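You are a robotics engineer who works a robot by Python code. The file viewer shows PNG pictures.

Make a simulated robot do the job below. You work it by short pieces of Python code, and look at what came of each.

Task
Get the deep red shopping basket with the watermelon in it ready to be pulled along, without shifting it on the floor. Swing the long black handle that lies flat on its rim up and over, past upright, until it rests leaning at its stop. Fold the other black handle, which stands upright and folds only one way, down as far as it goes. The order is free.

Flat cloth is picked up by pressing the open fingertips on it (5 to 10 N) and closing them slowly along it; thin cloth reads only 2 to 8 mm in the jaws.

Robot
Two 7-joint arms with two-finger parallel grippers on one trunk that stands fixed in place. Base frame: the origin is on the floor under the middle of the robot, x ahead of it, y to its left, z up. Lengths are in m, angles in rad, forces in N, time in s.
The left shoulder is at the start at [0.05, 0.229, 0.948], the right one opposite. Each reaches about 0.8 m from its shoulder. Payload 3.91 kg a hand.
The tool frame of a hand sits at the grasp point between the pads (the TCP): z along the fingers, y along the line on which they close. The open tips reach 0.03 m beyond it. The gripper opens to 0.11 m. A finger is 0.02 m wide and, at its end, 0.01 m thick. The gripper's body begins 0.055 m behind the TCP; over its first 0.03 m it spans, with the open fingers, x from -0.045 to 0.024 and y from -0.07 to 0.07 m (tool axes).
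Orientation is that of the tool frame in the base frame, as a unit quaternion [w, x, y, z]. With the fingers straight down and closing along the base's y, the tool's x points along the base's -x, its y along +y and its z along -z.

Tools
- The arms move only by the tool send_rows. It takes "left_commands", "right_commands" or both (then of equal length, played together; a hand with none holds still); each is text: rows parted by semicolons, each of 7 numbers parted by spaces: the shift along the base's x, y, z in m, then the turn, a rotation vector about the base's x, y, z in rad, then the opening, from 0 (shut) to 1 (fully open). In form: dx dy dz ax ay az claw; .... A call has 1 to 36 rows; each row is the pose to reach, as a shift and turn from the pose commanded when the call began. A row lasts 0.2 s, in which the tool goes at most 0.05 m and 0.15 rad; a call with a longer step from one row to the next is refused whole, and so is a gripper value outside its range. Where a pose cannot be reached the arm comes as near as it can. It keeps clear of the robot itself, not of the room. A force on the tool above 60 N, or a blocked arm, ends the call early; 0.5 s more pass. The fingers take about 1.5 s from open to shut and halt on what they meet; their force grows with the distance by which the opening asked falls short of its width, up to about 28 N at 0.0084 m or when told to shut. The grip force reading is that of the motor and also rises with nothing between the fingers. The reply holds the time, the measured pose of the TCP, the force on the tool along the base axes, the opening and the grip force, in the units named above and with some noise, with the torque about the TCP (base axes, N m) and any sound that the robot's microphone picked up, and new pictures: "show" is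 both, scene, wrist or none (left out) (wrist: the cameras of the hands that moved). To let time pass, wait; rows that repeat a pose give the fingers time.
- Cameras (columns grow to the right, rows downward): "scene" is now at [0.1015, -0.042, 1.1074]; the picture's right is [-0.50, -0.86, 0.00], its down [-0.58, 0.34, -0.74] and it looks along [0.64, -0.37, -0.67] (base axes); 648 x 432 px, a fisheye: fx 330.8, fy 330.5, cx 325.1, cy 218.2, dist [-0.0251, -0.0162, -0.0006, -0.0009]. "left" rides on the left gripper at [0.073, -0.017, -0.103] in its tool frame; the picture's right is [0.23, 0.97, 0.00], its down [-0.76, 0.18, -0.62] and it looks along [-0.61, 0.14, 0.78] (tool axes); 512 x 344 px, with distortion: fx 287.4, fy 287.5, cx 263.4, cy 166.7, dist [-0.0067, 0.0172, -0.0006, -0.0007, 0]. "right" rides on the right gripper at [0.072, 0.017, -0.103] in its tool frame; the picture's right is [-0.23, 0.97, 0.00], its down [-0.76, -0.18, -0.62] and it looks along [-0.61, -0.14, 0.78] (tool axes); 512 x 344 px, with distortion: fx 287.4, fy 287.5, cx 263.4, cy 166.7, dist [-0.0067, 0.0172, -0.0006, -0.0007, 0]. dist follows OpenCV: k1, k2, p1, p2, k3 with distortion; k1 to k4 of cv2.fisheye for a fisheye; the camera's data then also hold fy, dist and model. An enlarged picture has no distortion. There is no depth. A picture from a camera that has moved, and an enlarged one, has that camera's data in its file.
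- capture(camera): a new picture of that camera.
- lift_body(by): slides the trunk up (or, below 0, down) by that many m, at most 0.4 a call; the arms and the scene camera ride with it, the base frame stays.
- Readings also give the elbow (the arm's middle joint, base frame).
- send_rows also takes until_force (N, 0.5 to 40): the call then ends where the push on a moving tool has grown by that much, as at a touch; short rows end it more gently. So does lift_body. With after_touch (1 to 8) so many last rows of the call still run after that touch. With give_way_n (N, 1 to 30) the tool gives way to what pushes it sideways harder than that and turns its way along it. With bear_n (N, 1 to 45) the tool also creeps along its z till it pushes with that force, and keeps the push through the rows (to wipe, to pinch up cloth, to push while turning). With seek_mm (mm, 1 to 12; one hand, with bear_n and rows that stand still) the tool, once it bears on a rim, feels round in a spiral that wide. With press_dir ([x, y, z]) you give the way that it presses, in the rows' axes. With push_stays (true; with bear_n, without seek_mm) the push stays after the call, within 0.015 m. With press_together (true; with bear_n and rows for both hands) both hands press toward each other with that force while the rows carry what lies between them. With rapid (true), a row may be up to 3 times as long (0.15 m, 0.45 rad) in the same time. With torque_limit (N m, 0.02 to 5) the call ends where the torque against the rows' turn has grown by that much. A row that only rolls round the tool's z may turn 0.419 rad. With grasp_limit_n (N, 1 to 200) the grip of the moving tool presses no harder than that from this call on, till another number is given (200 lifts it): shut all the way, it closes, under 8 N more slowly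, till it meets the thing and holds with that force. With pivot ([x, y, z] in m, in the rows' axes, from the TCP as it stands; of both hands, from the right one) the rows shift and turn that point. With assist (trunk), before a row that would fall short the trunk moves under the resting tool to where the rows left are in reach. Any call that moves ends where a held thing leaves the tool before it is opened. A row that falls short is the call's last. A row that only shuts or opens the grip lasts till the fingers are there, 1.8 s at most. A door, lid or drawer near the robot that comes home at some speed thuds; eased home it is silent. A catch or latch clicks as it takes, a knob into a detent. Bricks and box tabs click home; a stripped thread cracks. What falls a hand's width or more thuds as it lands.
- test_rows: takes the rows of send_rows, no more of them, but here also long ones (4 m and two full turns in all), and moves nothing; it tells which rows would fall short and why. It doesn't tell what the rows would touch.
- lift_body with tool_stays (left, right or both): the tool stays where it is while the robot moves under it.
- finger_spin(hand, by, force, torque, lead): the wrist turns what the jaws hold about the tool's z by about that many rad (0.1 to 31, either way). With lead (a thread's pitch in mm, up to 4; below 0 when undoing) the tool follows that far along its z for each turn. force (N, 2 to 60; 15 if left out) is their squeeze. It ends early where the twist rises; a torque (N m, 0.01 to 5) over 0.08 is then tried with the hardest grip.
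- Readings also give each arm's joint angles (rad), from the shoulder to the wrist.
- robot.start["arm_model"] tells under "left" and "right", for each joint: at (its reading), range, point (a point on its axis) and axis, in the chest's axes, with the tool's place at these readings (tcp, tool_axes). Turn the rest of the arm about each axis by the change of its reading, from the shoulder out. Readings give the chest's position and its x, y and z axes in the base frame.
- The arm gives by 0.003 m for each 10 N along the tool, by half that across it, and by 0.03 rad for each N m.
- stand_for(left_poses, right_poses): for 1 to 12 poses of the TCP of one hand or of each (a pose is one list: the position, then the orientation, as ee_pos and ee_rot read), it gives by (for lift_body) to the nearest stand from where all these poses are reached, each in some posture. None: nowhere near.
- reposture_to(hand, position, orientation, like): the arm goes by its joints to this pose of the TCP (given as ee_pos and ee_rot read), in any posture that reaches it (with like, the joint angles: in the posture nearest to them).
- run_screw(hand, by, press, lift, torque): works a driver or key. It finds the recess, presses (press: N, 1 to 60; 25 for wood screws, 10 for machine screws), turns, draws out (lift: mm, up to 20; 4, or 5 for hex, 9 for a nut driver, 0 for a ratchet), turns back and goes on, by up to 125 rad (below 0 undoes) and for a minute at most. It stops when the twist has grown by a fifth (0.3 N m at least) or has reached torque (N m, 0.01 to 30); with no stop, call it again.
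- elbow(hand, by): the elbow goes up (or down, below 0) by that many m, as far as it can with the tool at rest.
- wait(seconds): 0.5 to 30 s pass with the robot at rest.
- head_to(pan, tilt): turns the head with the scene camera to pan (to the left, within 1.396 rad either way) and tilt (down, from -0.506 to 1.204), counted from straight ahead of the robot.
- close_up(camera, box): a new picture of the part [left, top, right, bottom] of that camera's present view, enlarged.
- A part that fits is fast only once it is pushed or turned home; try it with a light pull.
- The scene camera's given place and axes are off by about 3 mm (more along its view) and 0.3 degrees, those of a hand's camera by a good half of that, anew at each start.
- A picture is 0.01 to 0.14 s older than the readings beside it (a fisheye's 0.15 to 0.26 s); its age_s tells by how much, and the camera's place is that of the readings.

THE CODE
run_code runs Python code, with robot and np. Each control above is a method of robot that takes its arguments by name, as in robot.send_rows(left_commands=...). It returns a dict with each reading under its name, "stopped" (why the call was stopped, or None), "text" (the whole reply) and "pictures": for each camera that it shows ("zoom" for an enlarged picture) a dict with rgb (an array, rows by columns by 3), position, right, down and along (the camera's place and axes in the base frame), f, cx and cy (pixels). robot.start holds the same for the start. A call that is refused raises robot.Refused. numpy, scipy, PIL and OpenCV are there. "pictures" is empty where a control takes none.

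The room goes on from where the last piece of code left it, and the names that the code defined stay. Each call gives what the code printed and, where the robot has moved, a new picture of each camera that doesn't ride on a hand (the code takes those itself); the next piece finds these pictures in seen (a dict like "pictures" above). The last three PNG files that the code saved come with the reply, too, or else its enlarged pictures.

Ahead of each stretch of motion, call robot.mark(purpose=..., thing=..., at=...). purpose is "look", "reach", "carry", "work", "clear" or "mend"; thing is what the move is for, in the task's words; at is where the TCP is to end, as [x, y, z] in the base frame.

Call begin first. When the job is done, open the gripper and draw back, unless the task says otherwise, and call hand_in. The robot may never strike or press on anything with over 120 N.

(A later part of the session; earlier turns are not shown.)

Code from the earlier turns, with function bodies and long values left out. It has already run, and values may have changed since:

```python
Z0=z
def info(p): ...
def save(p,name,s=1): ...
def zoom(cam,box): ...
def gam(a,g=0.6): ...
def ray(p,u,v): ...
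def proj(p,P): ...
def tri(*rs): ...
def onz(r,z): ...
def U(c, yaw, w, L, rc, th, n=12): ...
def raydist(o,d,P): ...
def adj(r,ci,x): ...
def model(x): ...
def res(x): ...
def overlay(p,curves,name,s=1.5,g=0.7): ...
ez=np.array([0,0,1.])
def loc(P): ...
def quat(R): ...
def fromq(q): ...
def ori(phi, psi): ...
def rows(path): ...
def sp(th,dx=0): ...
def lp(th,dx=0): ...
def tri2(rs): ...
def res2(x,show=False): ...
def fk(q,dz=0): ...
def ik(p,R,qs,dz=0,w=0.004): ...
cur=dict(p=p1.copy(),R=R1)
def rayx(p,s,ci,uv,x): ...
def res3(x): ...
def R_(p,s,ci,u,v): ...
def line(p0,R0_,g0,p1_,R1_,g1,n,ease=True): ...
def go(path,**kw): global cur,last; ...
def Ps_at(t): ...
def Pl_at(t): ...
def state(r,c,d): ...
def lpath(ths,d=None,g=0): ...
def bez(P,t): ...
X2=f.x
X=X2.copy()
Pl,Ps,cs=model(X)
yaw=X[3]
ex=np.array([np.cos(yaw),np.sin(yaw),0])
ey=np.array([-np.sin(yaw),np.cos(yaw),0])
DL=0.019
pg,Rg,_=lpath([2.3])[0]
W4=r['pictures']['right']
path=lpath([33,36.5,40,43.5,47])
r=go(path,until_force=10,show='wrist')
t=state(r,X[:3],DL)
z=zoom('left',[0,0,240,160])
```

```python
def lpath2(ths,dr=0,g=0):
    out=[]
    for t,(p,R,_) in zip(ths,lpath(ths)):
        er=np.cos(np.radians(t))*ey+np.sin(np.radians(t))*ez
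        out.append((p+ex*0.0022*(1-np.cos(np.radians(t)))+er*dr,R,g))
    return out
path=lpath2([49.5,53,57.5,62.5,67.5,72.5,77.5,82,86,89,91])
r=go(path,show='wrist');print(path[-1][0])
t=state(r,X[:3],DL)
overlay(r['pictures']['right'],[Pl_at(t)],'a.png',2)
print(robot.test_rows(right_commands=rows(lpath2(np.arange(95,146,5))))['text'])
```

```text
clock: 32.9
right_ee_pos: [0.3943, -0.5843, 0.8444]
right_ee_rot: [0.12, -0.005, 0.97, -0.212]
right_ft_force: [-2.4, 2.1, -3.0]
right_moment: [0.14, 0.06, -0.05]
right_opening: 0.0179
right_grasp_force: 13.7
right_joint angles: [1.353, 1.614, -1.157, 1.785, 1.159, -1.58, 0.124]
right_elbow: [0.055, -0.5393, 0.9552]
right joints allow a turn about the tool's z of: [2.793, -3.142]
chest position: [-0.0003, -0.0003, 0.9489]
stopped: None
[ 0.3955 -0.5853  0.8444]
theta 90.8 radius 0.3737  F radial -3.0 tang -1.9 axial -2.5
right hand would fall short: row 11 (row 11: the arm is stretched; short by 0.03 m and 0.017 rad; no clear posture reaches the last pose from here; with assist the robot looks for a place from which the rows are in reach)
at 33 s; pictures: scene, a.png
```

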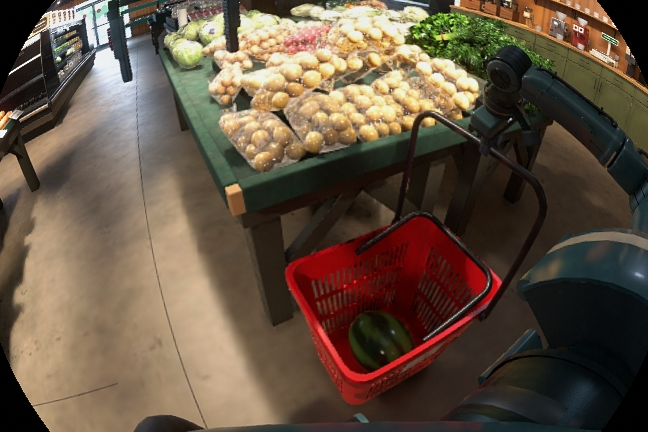

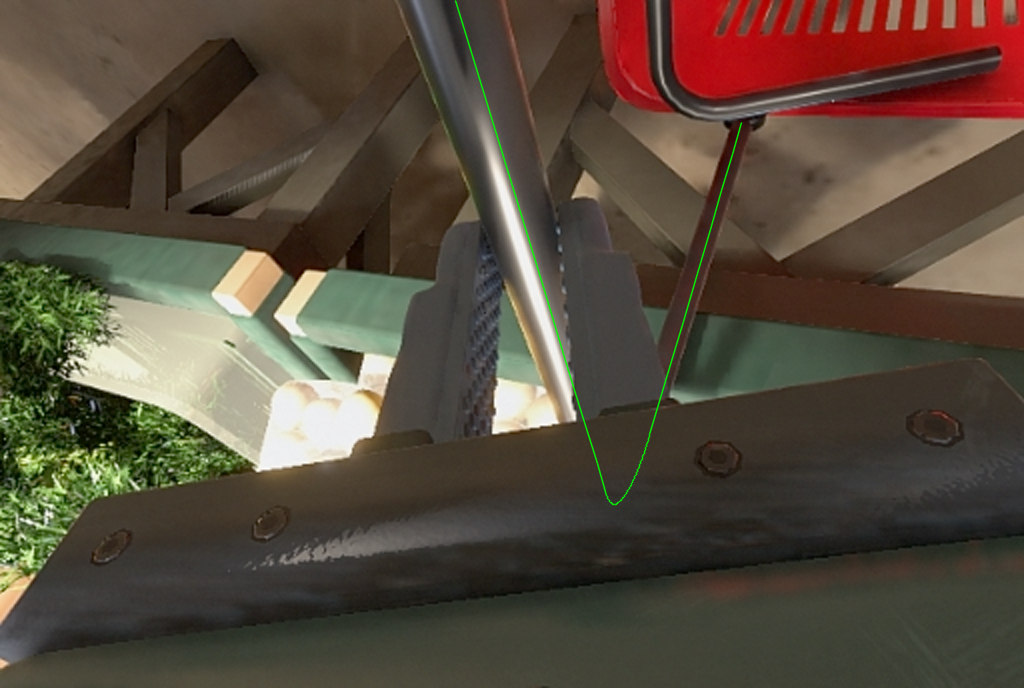

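```python
def lpath3(ths,dr=-0.0008): return [(p-ex*0.001,R,g) for p,R,g in lpath2(ths,dr)]
path=lpath3(np.arange(93,134,2.))
r=go(path,until_force=4,show='wrist')
t=state(r,X[:3],DL)
overlay(r['pictures']['right'],[Pl_at(t)],'a.png',2)
z=zoom('scene',[270,170,520,420])
save(np.dstack([Z0['rgb'][...,0],z['rgb'][...,0],z['rgb'][...,0]]),'b.png',1.5)
```

```text
clock: 41.1
right_ee_pos: [0.3858, -0.7592, 0.7939]
right_ee_rot: [0.12, -0.011, 0.959, -0.257]
right_ft_force: [0.5, 0.9, -4.4]
right_moment: [-0.04, 0.05, -0.02]
right_opening: 0.0179
right_grasp_force: 13.5
right_joint angles: [1.222, 1.576, -1.204, 1.208, 1.152, -1.18, -0.311]
right_elbow: [0.0691, -0.5394, 0.951]
right joints allow a turn about the tool's z of: [3.316, -2.618]
chest position: [-0.0001, -0.0004, 0.9489]
stopped in row 15 (right hand): the force on the tool changed by as much as was asked; the commanded pose now lies on the row's line, as far along as the tool got
stopped: stopped in row 15 (right hand): the force on the tool changed by as much as was asked; the commanded pose now lies on the row's line, as far along as the tool got
theta 119.3 radius 0.3717  F radial -4.3 tang 1.3 axial 0.5
at 41 s; pictures: scene, a.png, b.png
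```

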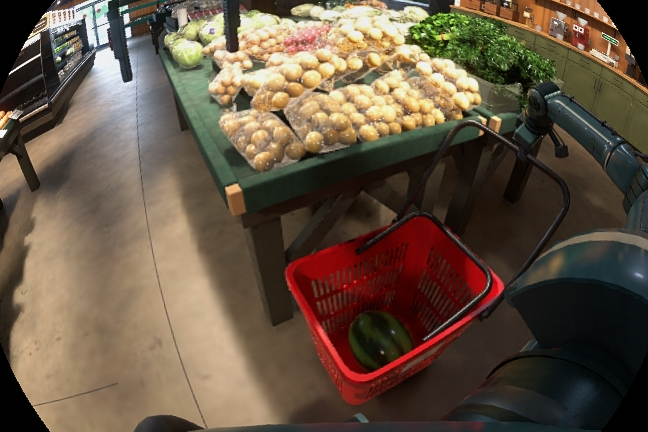

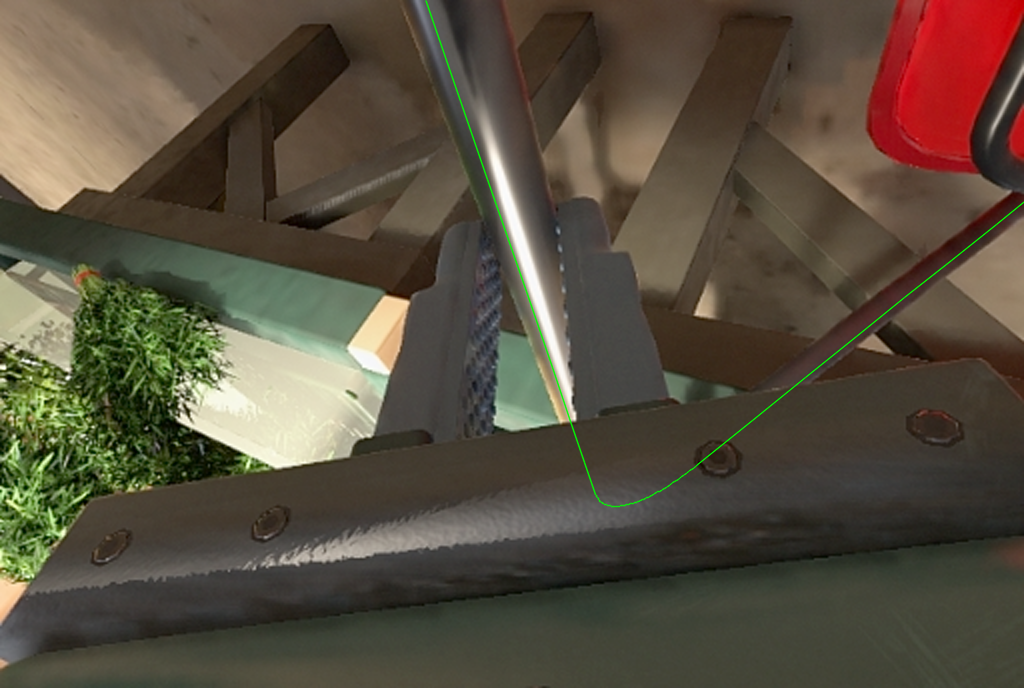

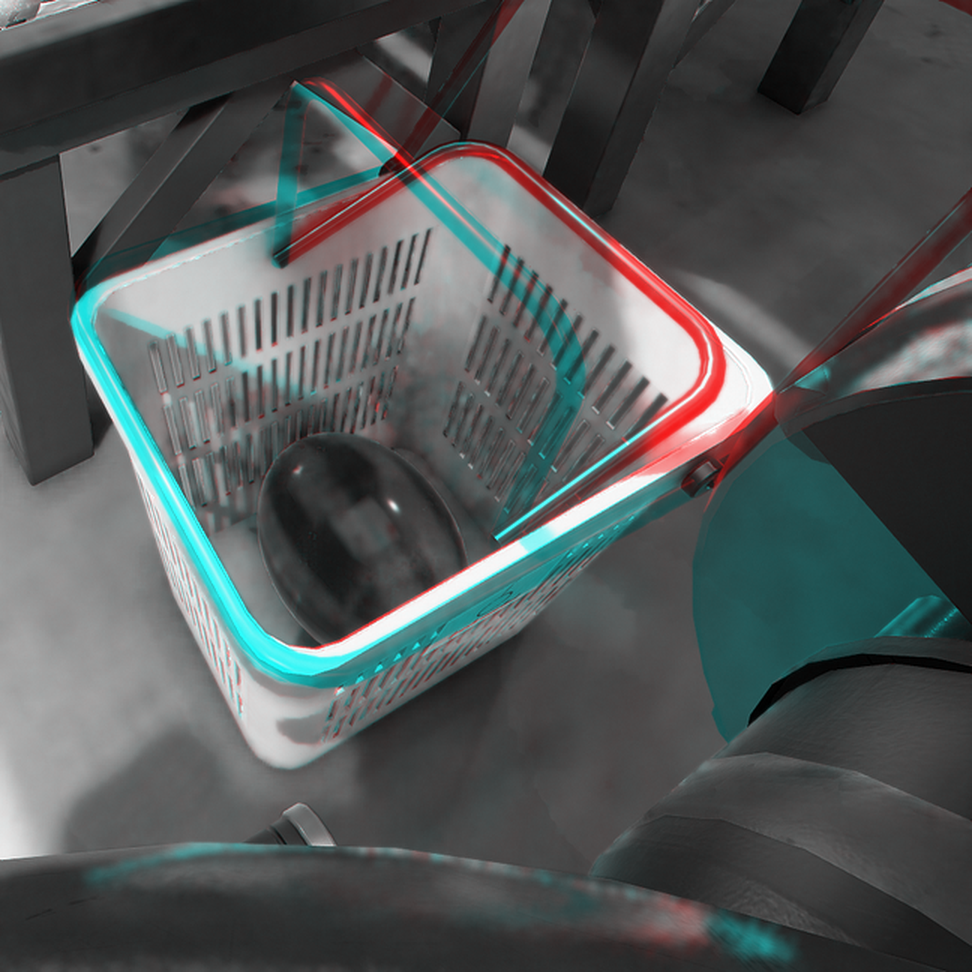

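```python
er=np.cos(np.radians(t+.6))*ey+np.sin(np.radians(t+.6))*ez;et=np.cross(ex,er)
p0=cur['p'].copy();Rc=cur['R']
path=[(p0+(et*0.008-er*0.0008)*s,Rc,0) for s in (.35,.7,1)]
r=go(path,show='wrist')
t=state(r,X[:3],DL)
zs=zoom('scene',[390,100,600,330]);save(gam(zs['rgb']),'a.png',1.5)
```

```text
clock: 42.2
right_ee_pos: [0.3848, -0.7647, 0.7924]
right_ee_rot: [0.121, -0.01, 0.96, -0.253]
right_ft_force: [1.6, 1.0, -2.7]
right_moment: [0.15, -0.05, 0.01]
right_opening: 0.0179
right_grasp_force: 13.8
right_joint angles: [1.218, 1.567, -1.206, 1.171, 1.168, -1.161, -0.335]
right_elbow: [0.0694, -0.5391, 0.9492]
right joints allow a turn about the tool's z of: [3.316, -2.618]
chest position: [-0.0002, -0.0003, 0.949]
stopped: None
theta 120.2 radius 0.3730  F radial -2.9 tang 0.4 axial 1.5
at 42 s; pictures: scene, a.png
```

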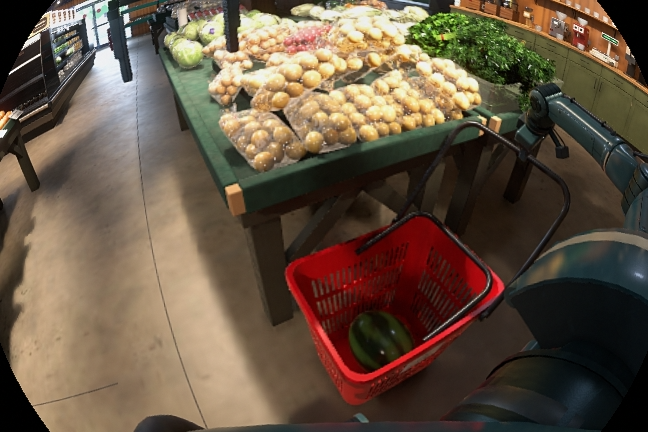

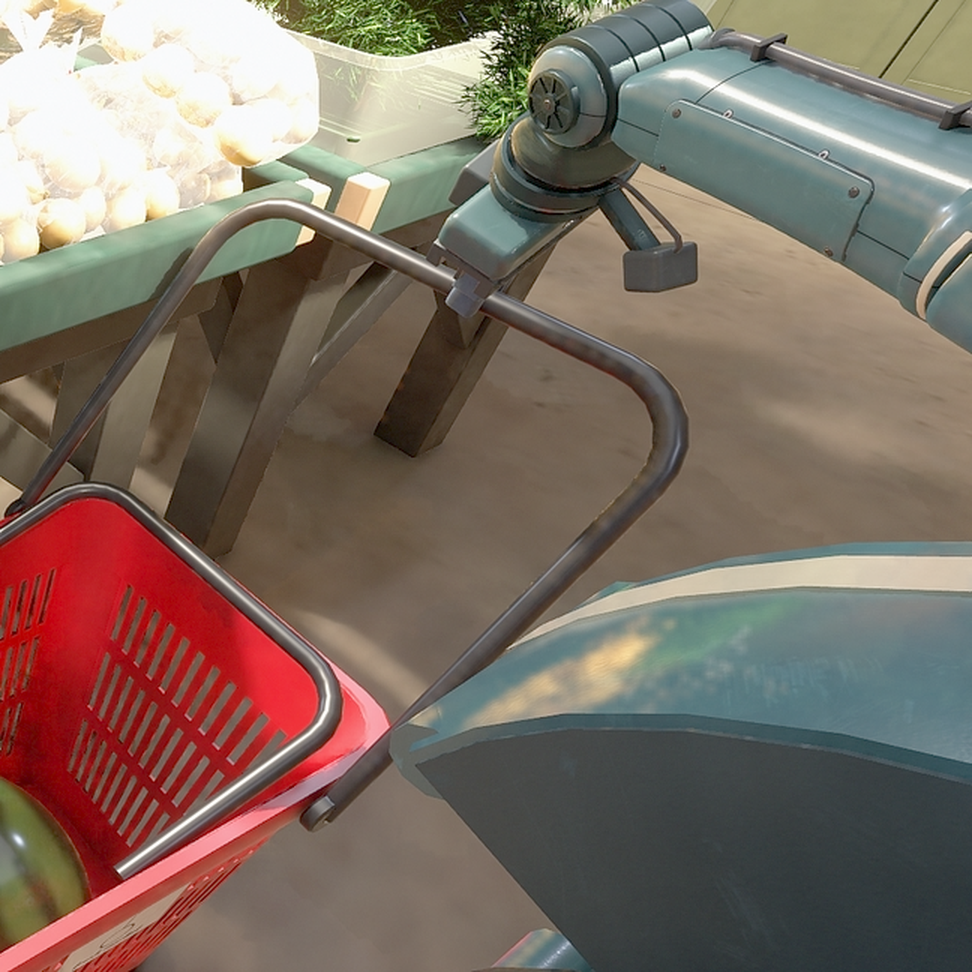

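```python
ths=np.arange(121.5,138,1.)
path=[lpath3([th],-0.003-0.00008*(th-121))[0] for th in ths]
r=go(path,until_force=6,show='wrist')
t=state(r,X[:3],DL)
overlay(r['pictures']['right'],[Pl_at(t)],'a.png',2)
z=zoom('scene',[270,170,520,420])
save(np.dstack([Z0['rgb'][...,0],z['rgb'][...,0],z['rgb'][...,0]]),'b.png',1.5)
```

```text
clock: 43.6
right_ee_pos: [0.3839, -0.777, 0.7835]
right_ee_rot: [0.117, -0.007, 0.96, -0.256]
right_ft_force: [-2.7, 4.1, -2.5]
right_moment: [0.13, 0.13, -0.01]
right_opening: 0.0179
right_grasp_force: 13.6
right_joint angles: [1.208, 1.539, -1.206, 1.103, 1.169, -1.143, -0.365]
right_elbow: [0.0801, -0.5391, 0.9435]
right joints allow a turn about the tool's z of: [3.316, -2.618]
chest position: [-0.0003, -0.0003, 0.9489]
stopped in row 4 (right hand): the force on the tool changed by as much as was asked; the commanded pose now lies on the row's line, as far along as the tool got
stopped: stopped in row 4 (right hand): the force on the tool changed by as much as was asked; the commanded pose now lies on the row's line, as far along as the tool got
theta 122.5 radius 0.3719  F radial -4.2 tang -2.0 axial -2.9
at 44 s; pictures: scene, a.png, b.png
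```

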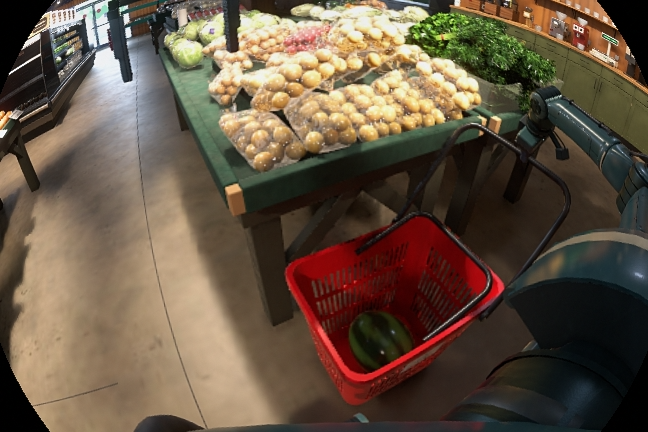

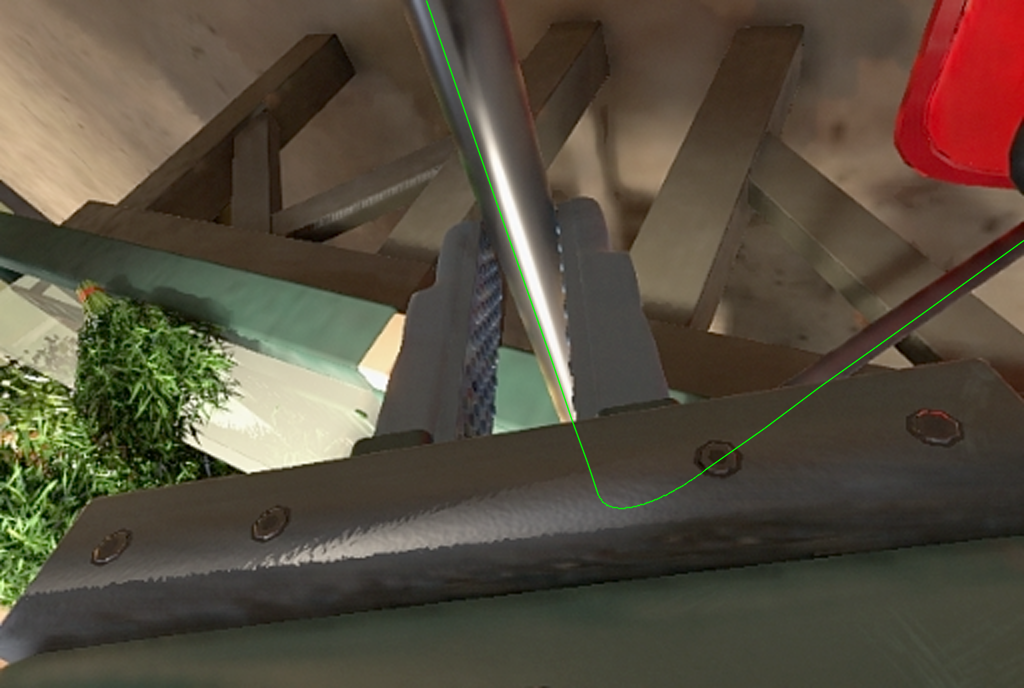

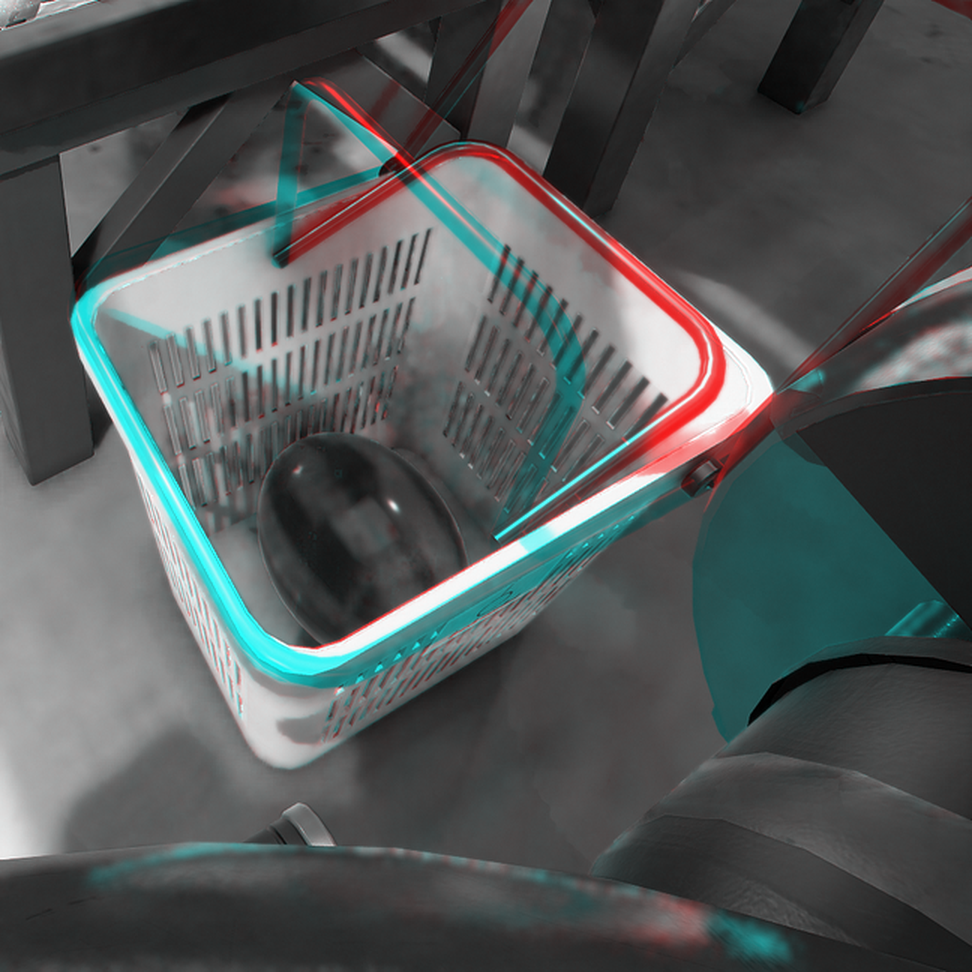

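```python
er=np.cos(np.radians(t+.3))*ey+np.sin(np.radians(t+.3))*ez;et=np.cross(ex,er)
p0=cur['p'].copy();Rc=cur['R']
zs0=zoom('scene',[390,100,600,330])
path=[(p0+(et*0.0045-er*0.001+ex*0.0005)*s,Rc,0) for s in (.5,1,1,1)]
r=go(path,show='wrist')
t=state(r,X[:3],DL)
zs=zoom('scene',[390,100,600,330])
save(np.dstack([gam(zs0['rgb'])[...,0],gam(zs['rgb'])[...,0],gam(zs['rgb'])[...,0]]),'b.png',1.5)
```

```text
clock: 44.4
right_ee_pos: [0.3841, -0.777, 0.7835]
right_ee_rot: [0.115, -0.007, 0.959, -0.258]
right_ft_force: [-5.7, 9.6, 2.1]
right_mean force: [-6.15, 9.94, 1.86]
right_moment: [0.23, 0.18, -0.08]
right_opening: 0.0179
right_grasp_force: 13.7
right_joint angles: [1.204, 1.536, -1.206, 1.1, 1.164, -1.141, -0.365]
right_elbow: [0.0815, -0.538, 0.9435]
right joints allow a turn about the tool's z of: [3.316, -2.618]
chest position: [0.0006, 0.0011, 0.9486]
stopped: None
theta 122.5 radius 0.3719  F radial -3.2 tang -9.0 axial -6.2
at 44 s; pictures: scene, b.png
```

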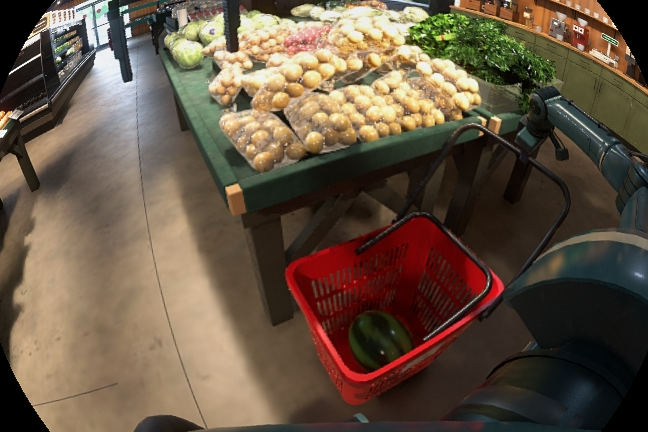

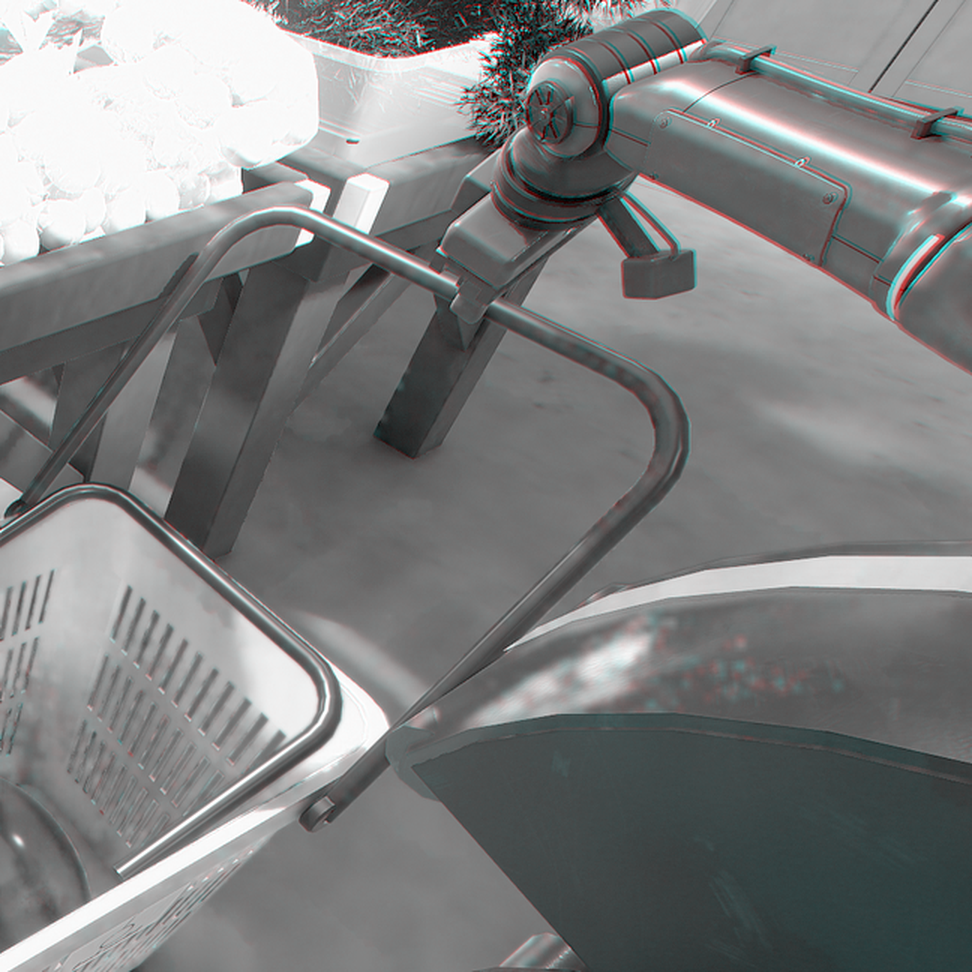

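```python
pm=p0+et*0.0015;a=Rc.apply([0,0,1]);pend=pm-a*0.17+np.array([0,0,0.01])
robot.mark(purpose='clear',thing='long black handle',at=[float(v) for v in pend])
path=[(pm,Rc,.38),(pm,Rc,.45)]+line(pm,Rc,.5,pend,Rc,1,7)
print(robot.test_rows(right_commands=rows(path))['text'])
r=go(path)
zf=zoom('scene',[390,100,600,330])
save(np.dstack([gam(zs['rgb'])[...,0],gam(zf['rgb'])[...,0],gam(zf['rgb'])[...,0]]),'a.png',1.5)
z=zoom('scene',[270,170,520,420])
save(np.dstack([Z0['rgb'][...,0],z['rgb'][...,0],z['rgb'][...,0]]),'b.png',1.5)
save(gam(zoom('scene',[270,100,590,420])['rgb'],.75),'c.png',1.5)
```

```text
every row is in reach
clock: 47.0
right_ee_pos: [0.3478, -0.6949, 0.9374]
right_ee_rot: [0.119, -0.007, 0.958, -0.261]
right_ft_force: [1.3, 1.0, 0.2]
right_moment: [0.0, 0.01, -0.01]
right_opening: 0.1099
right_grasp_force: 0.0
right_joint angles: [1.361, 1.663, -0.904, 1.506, 1.082, -1.667, -0.304]
right_elbow: [0.0417, -0.5376, 0.9601]
right joints allow a turn about the tool's z of: [3.316, -2.618]
chest position: [0.0008, -0.0005, 0.9478]
stopped: None
at 47 s; pictures: scene, a.png, b.png, c.png
```

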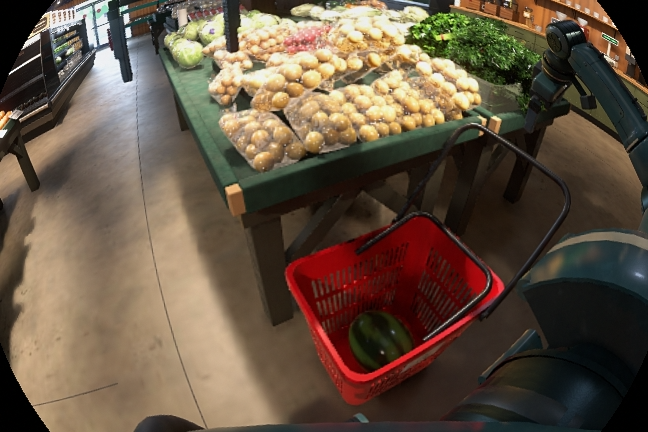

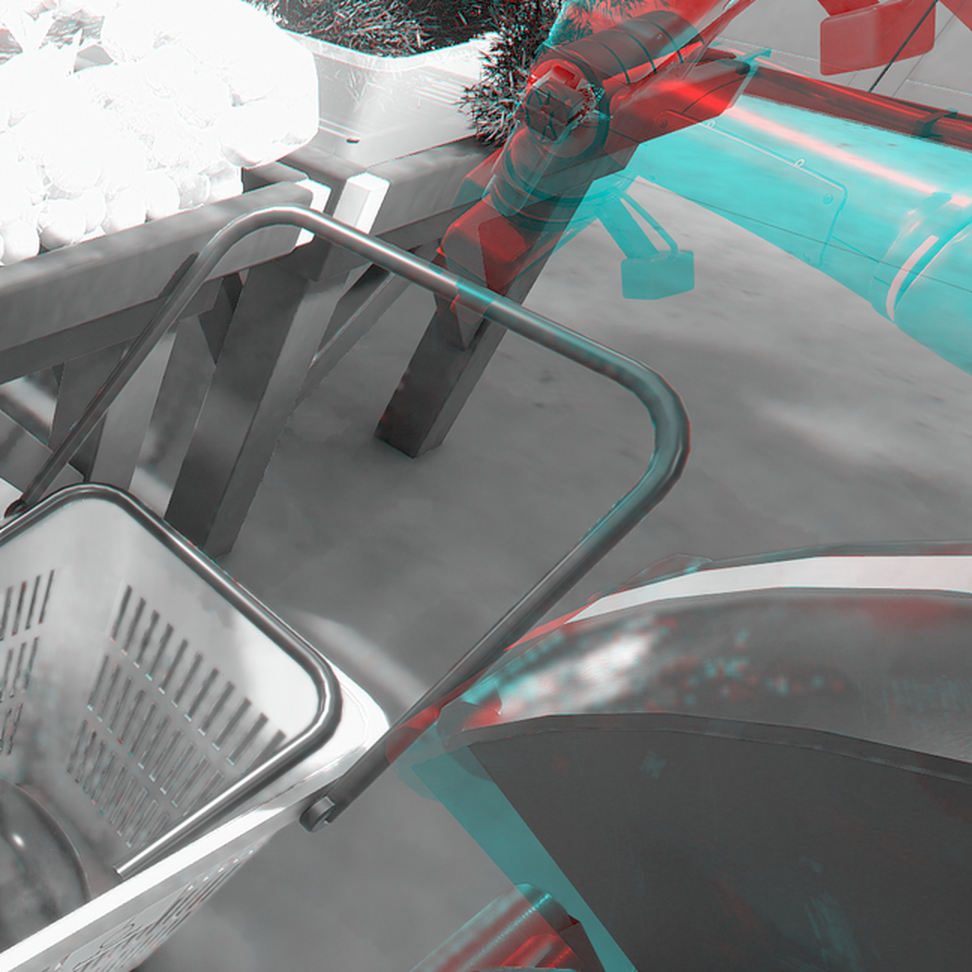

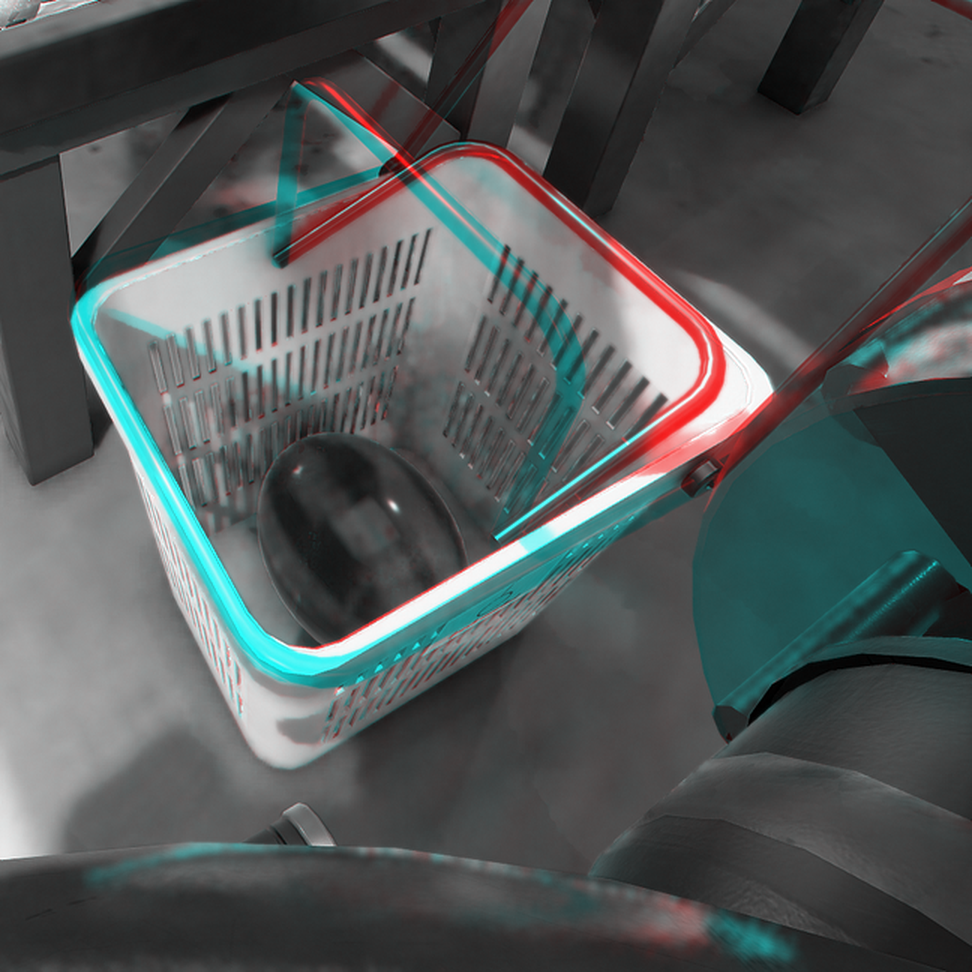

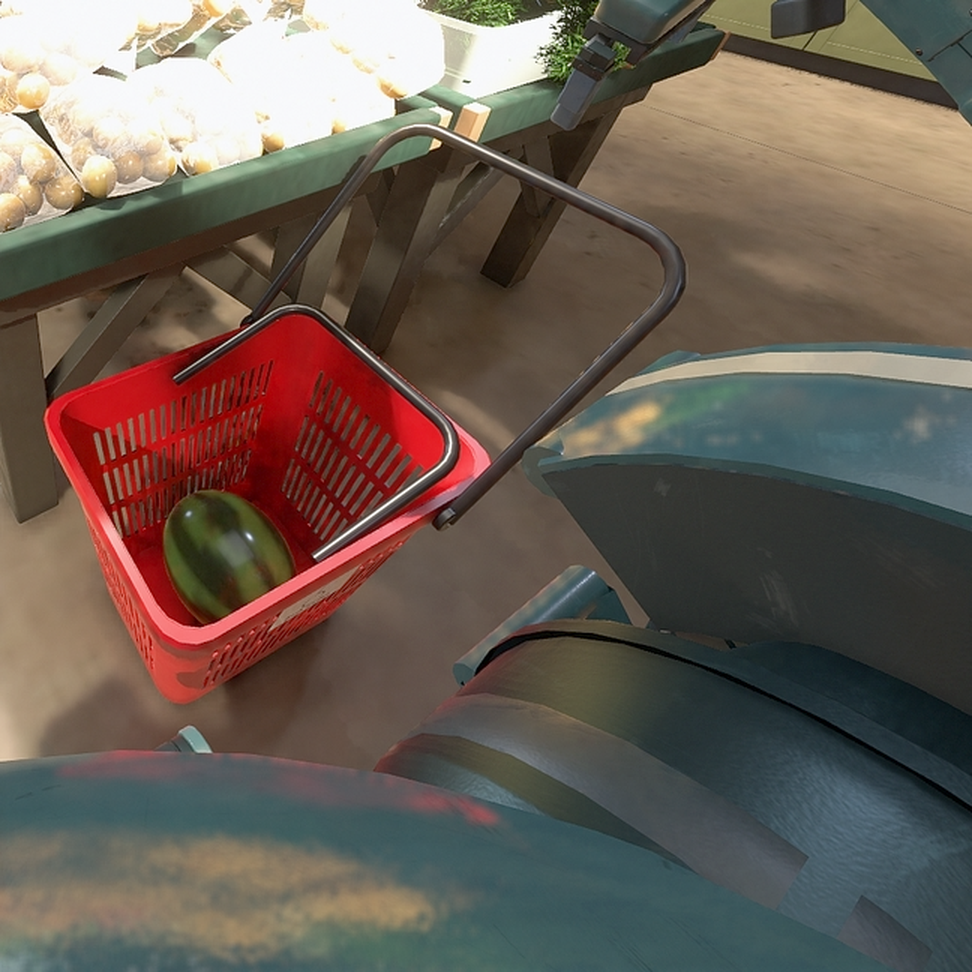

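Request:
hand_in()

```text
Handed in.
```

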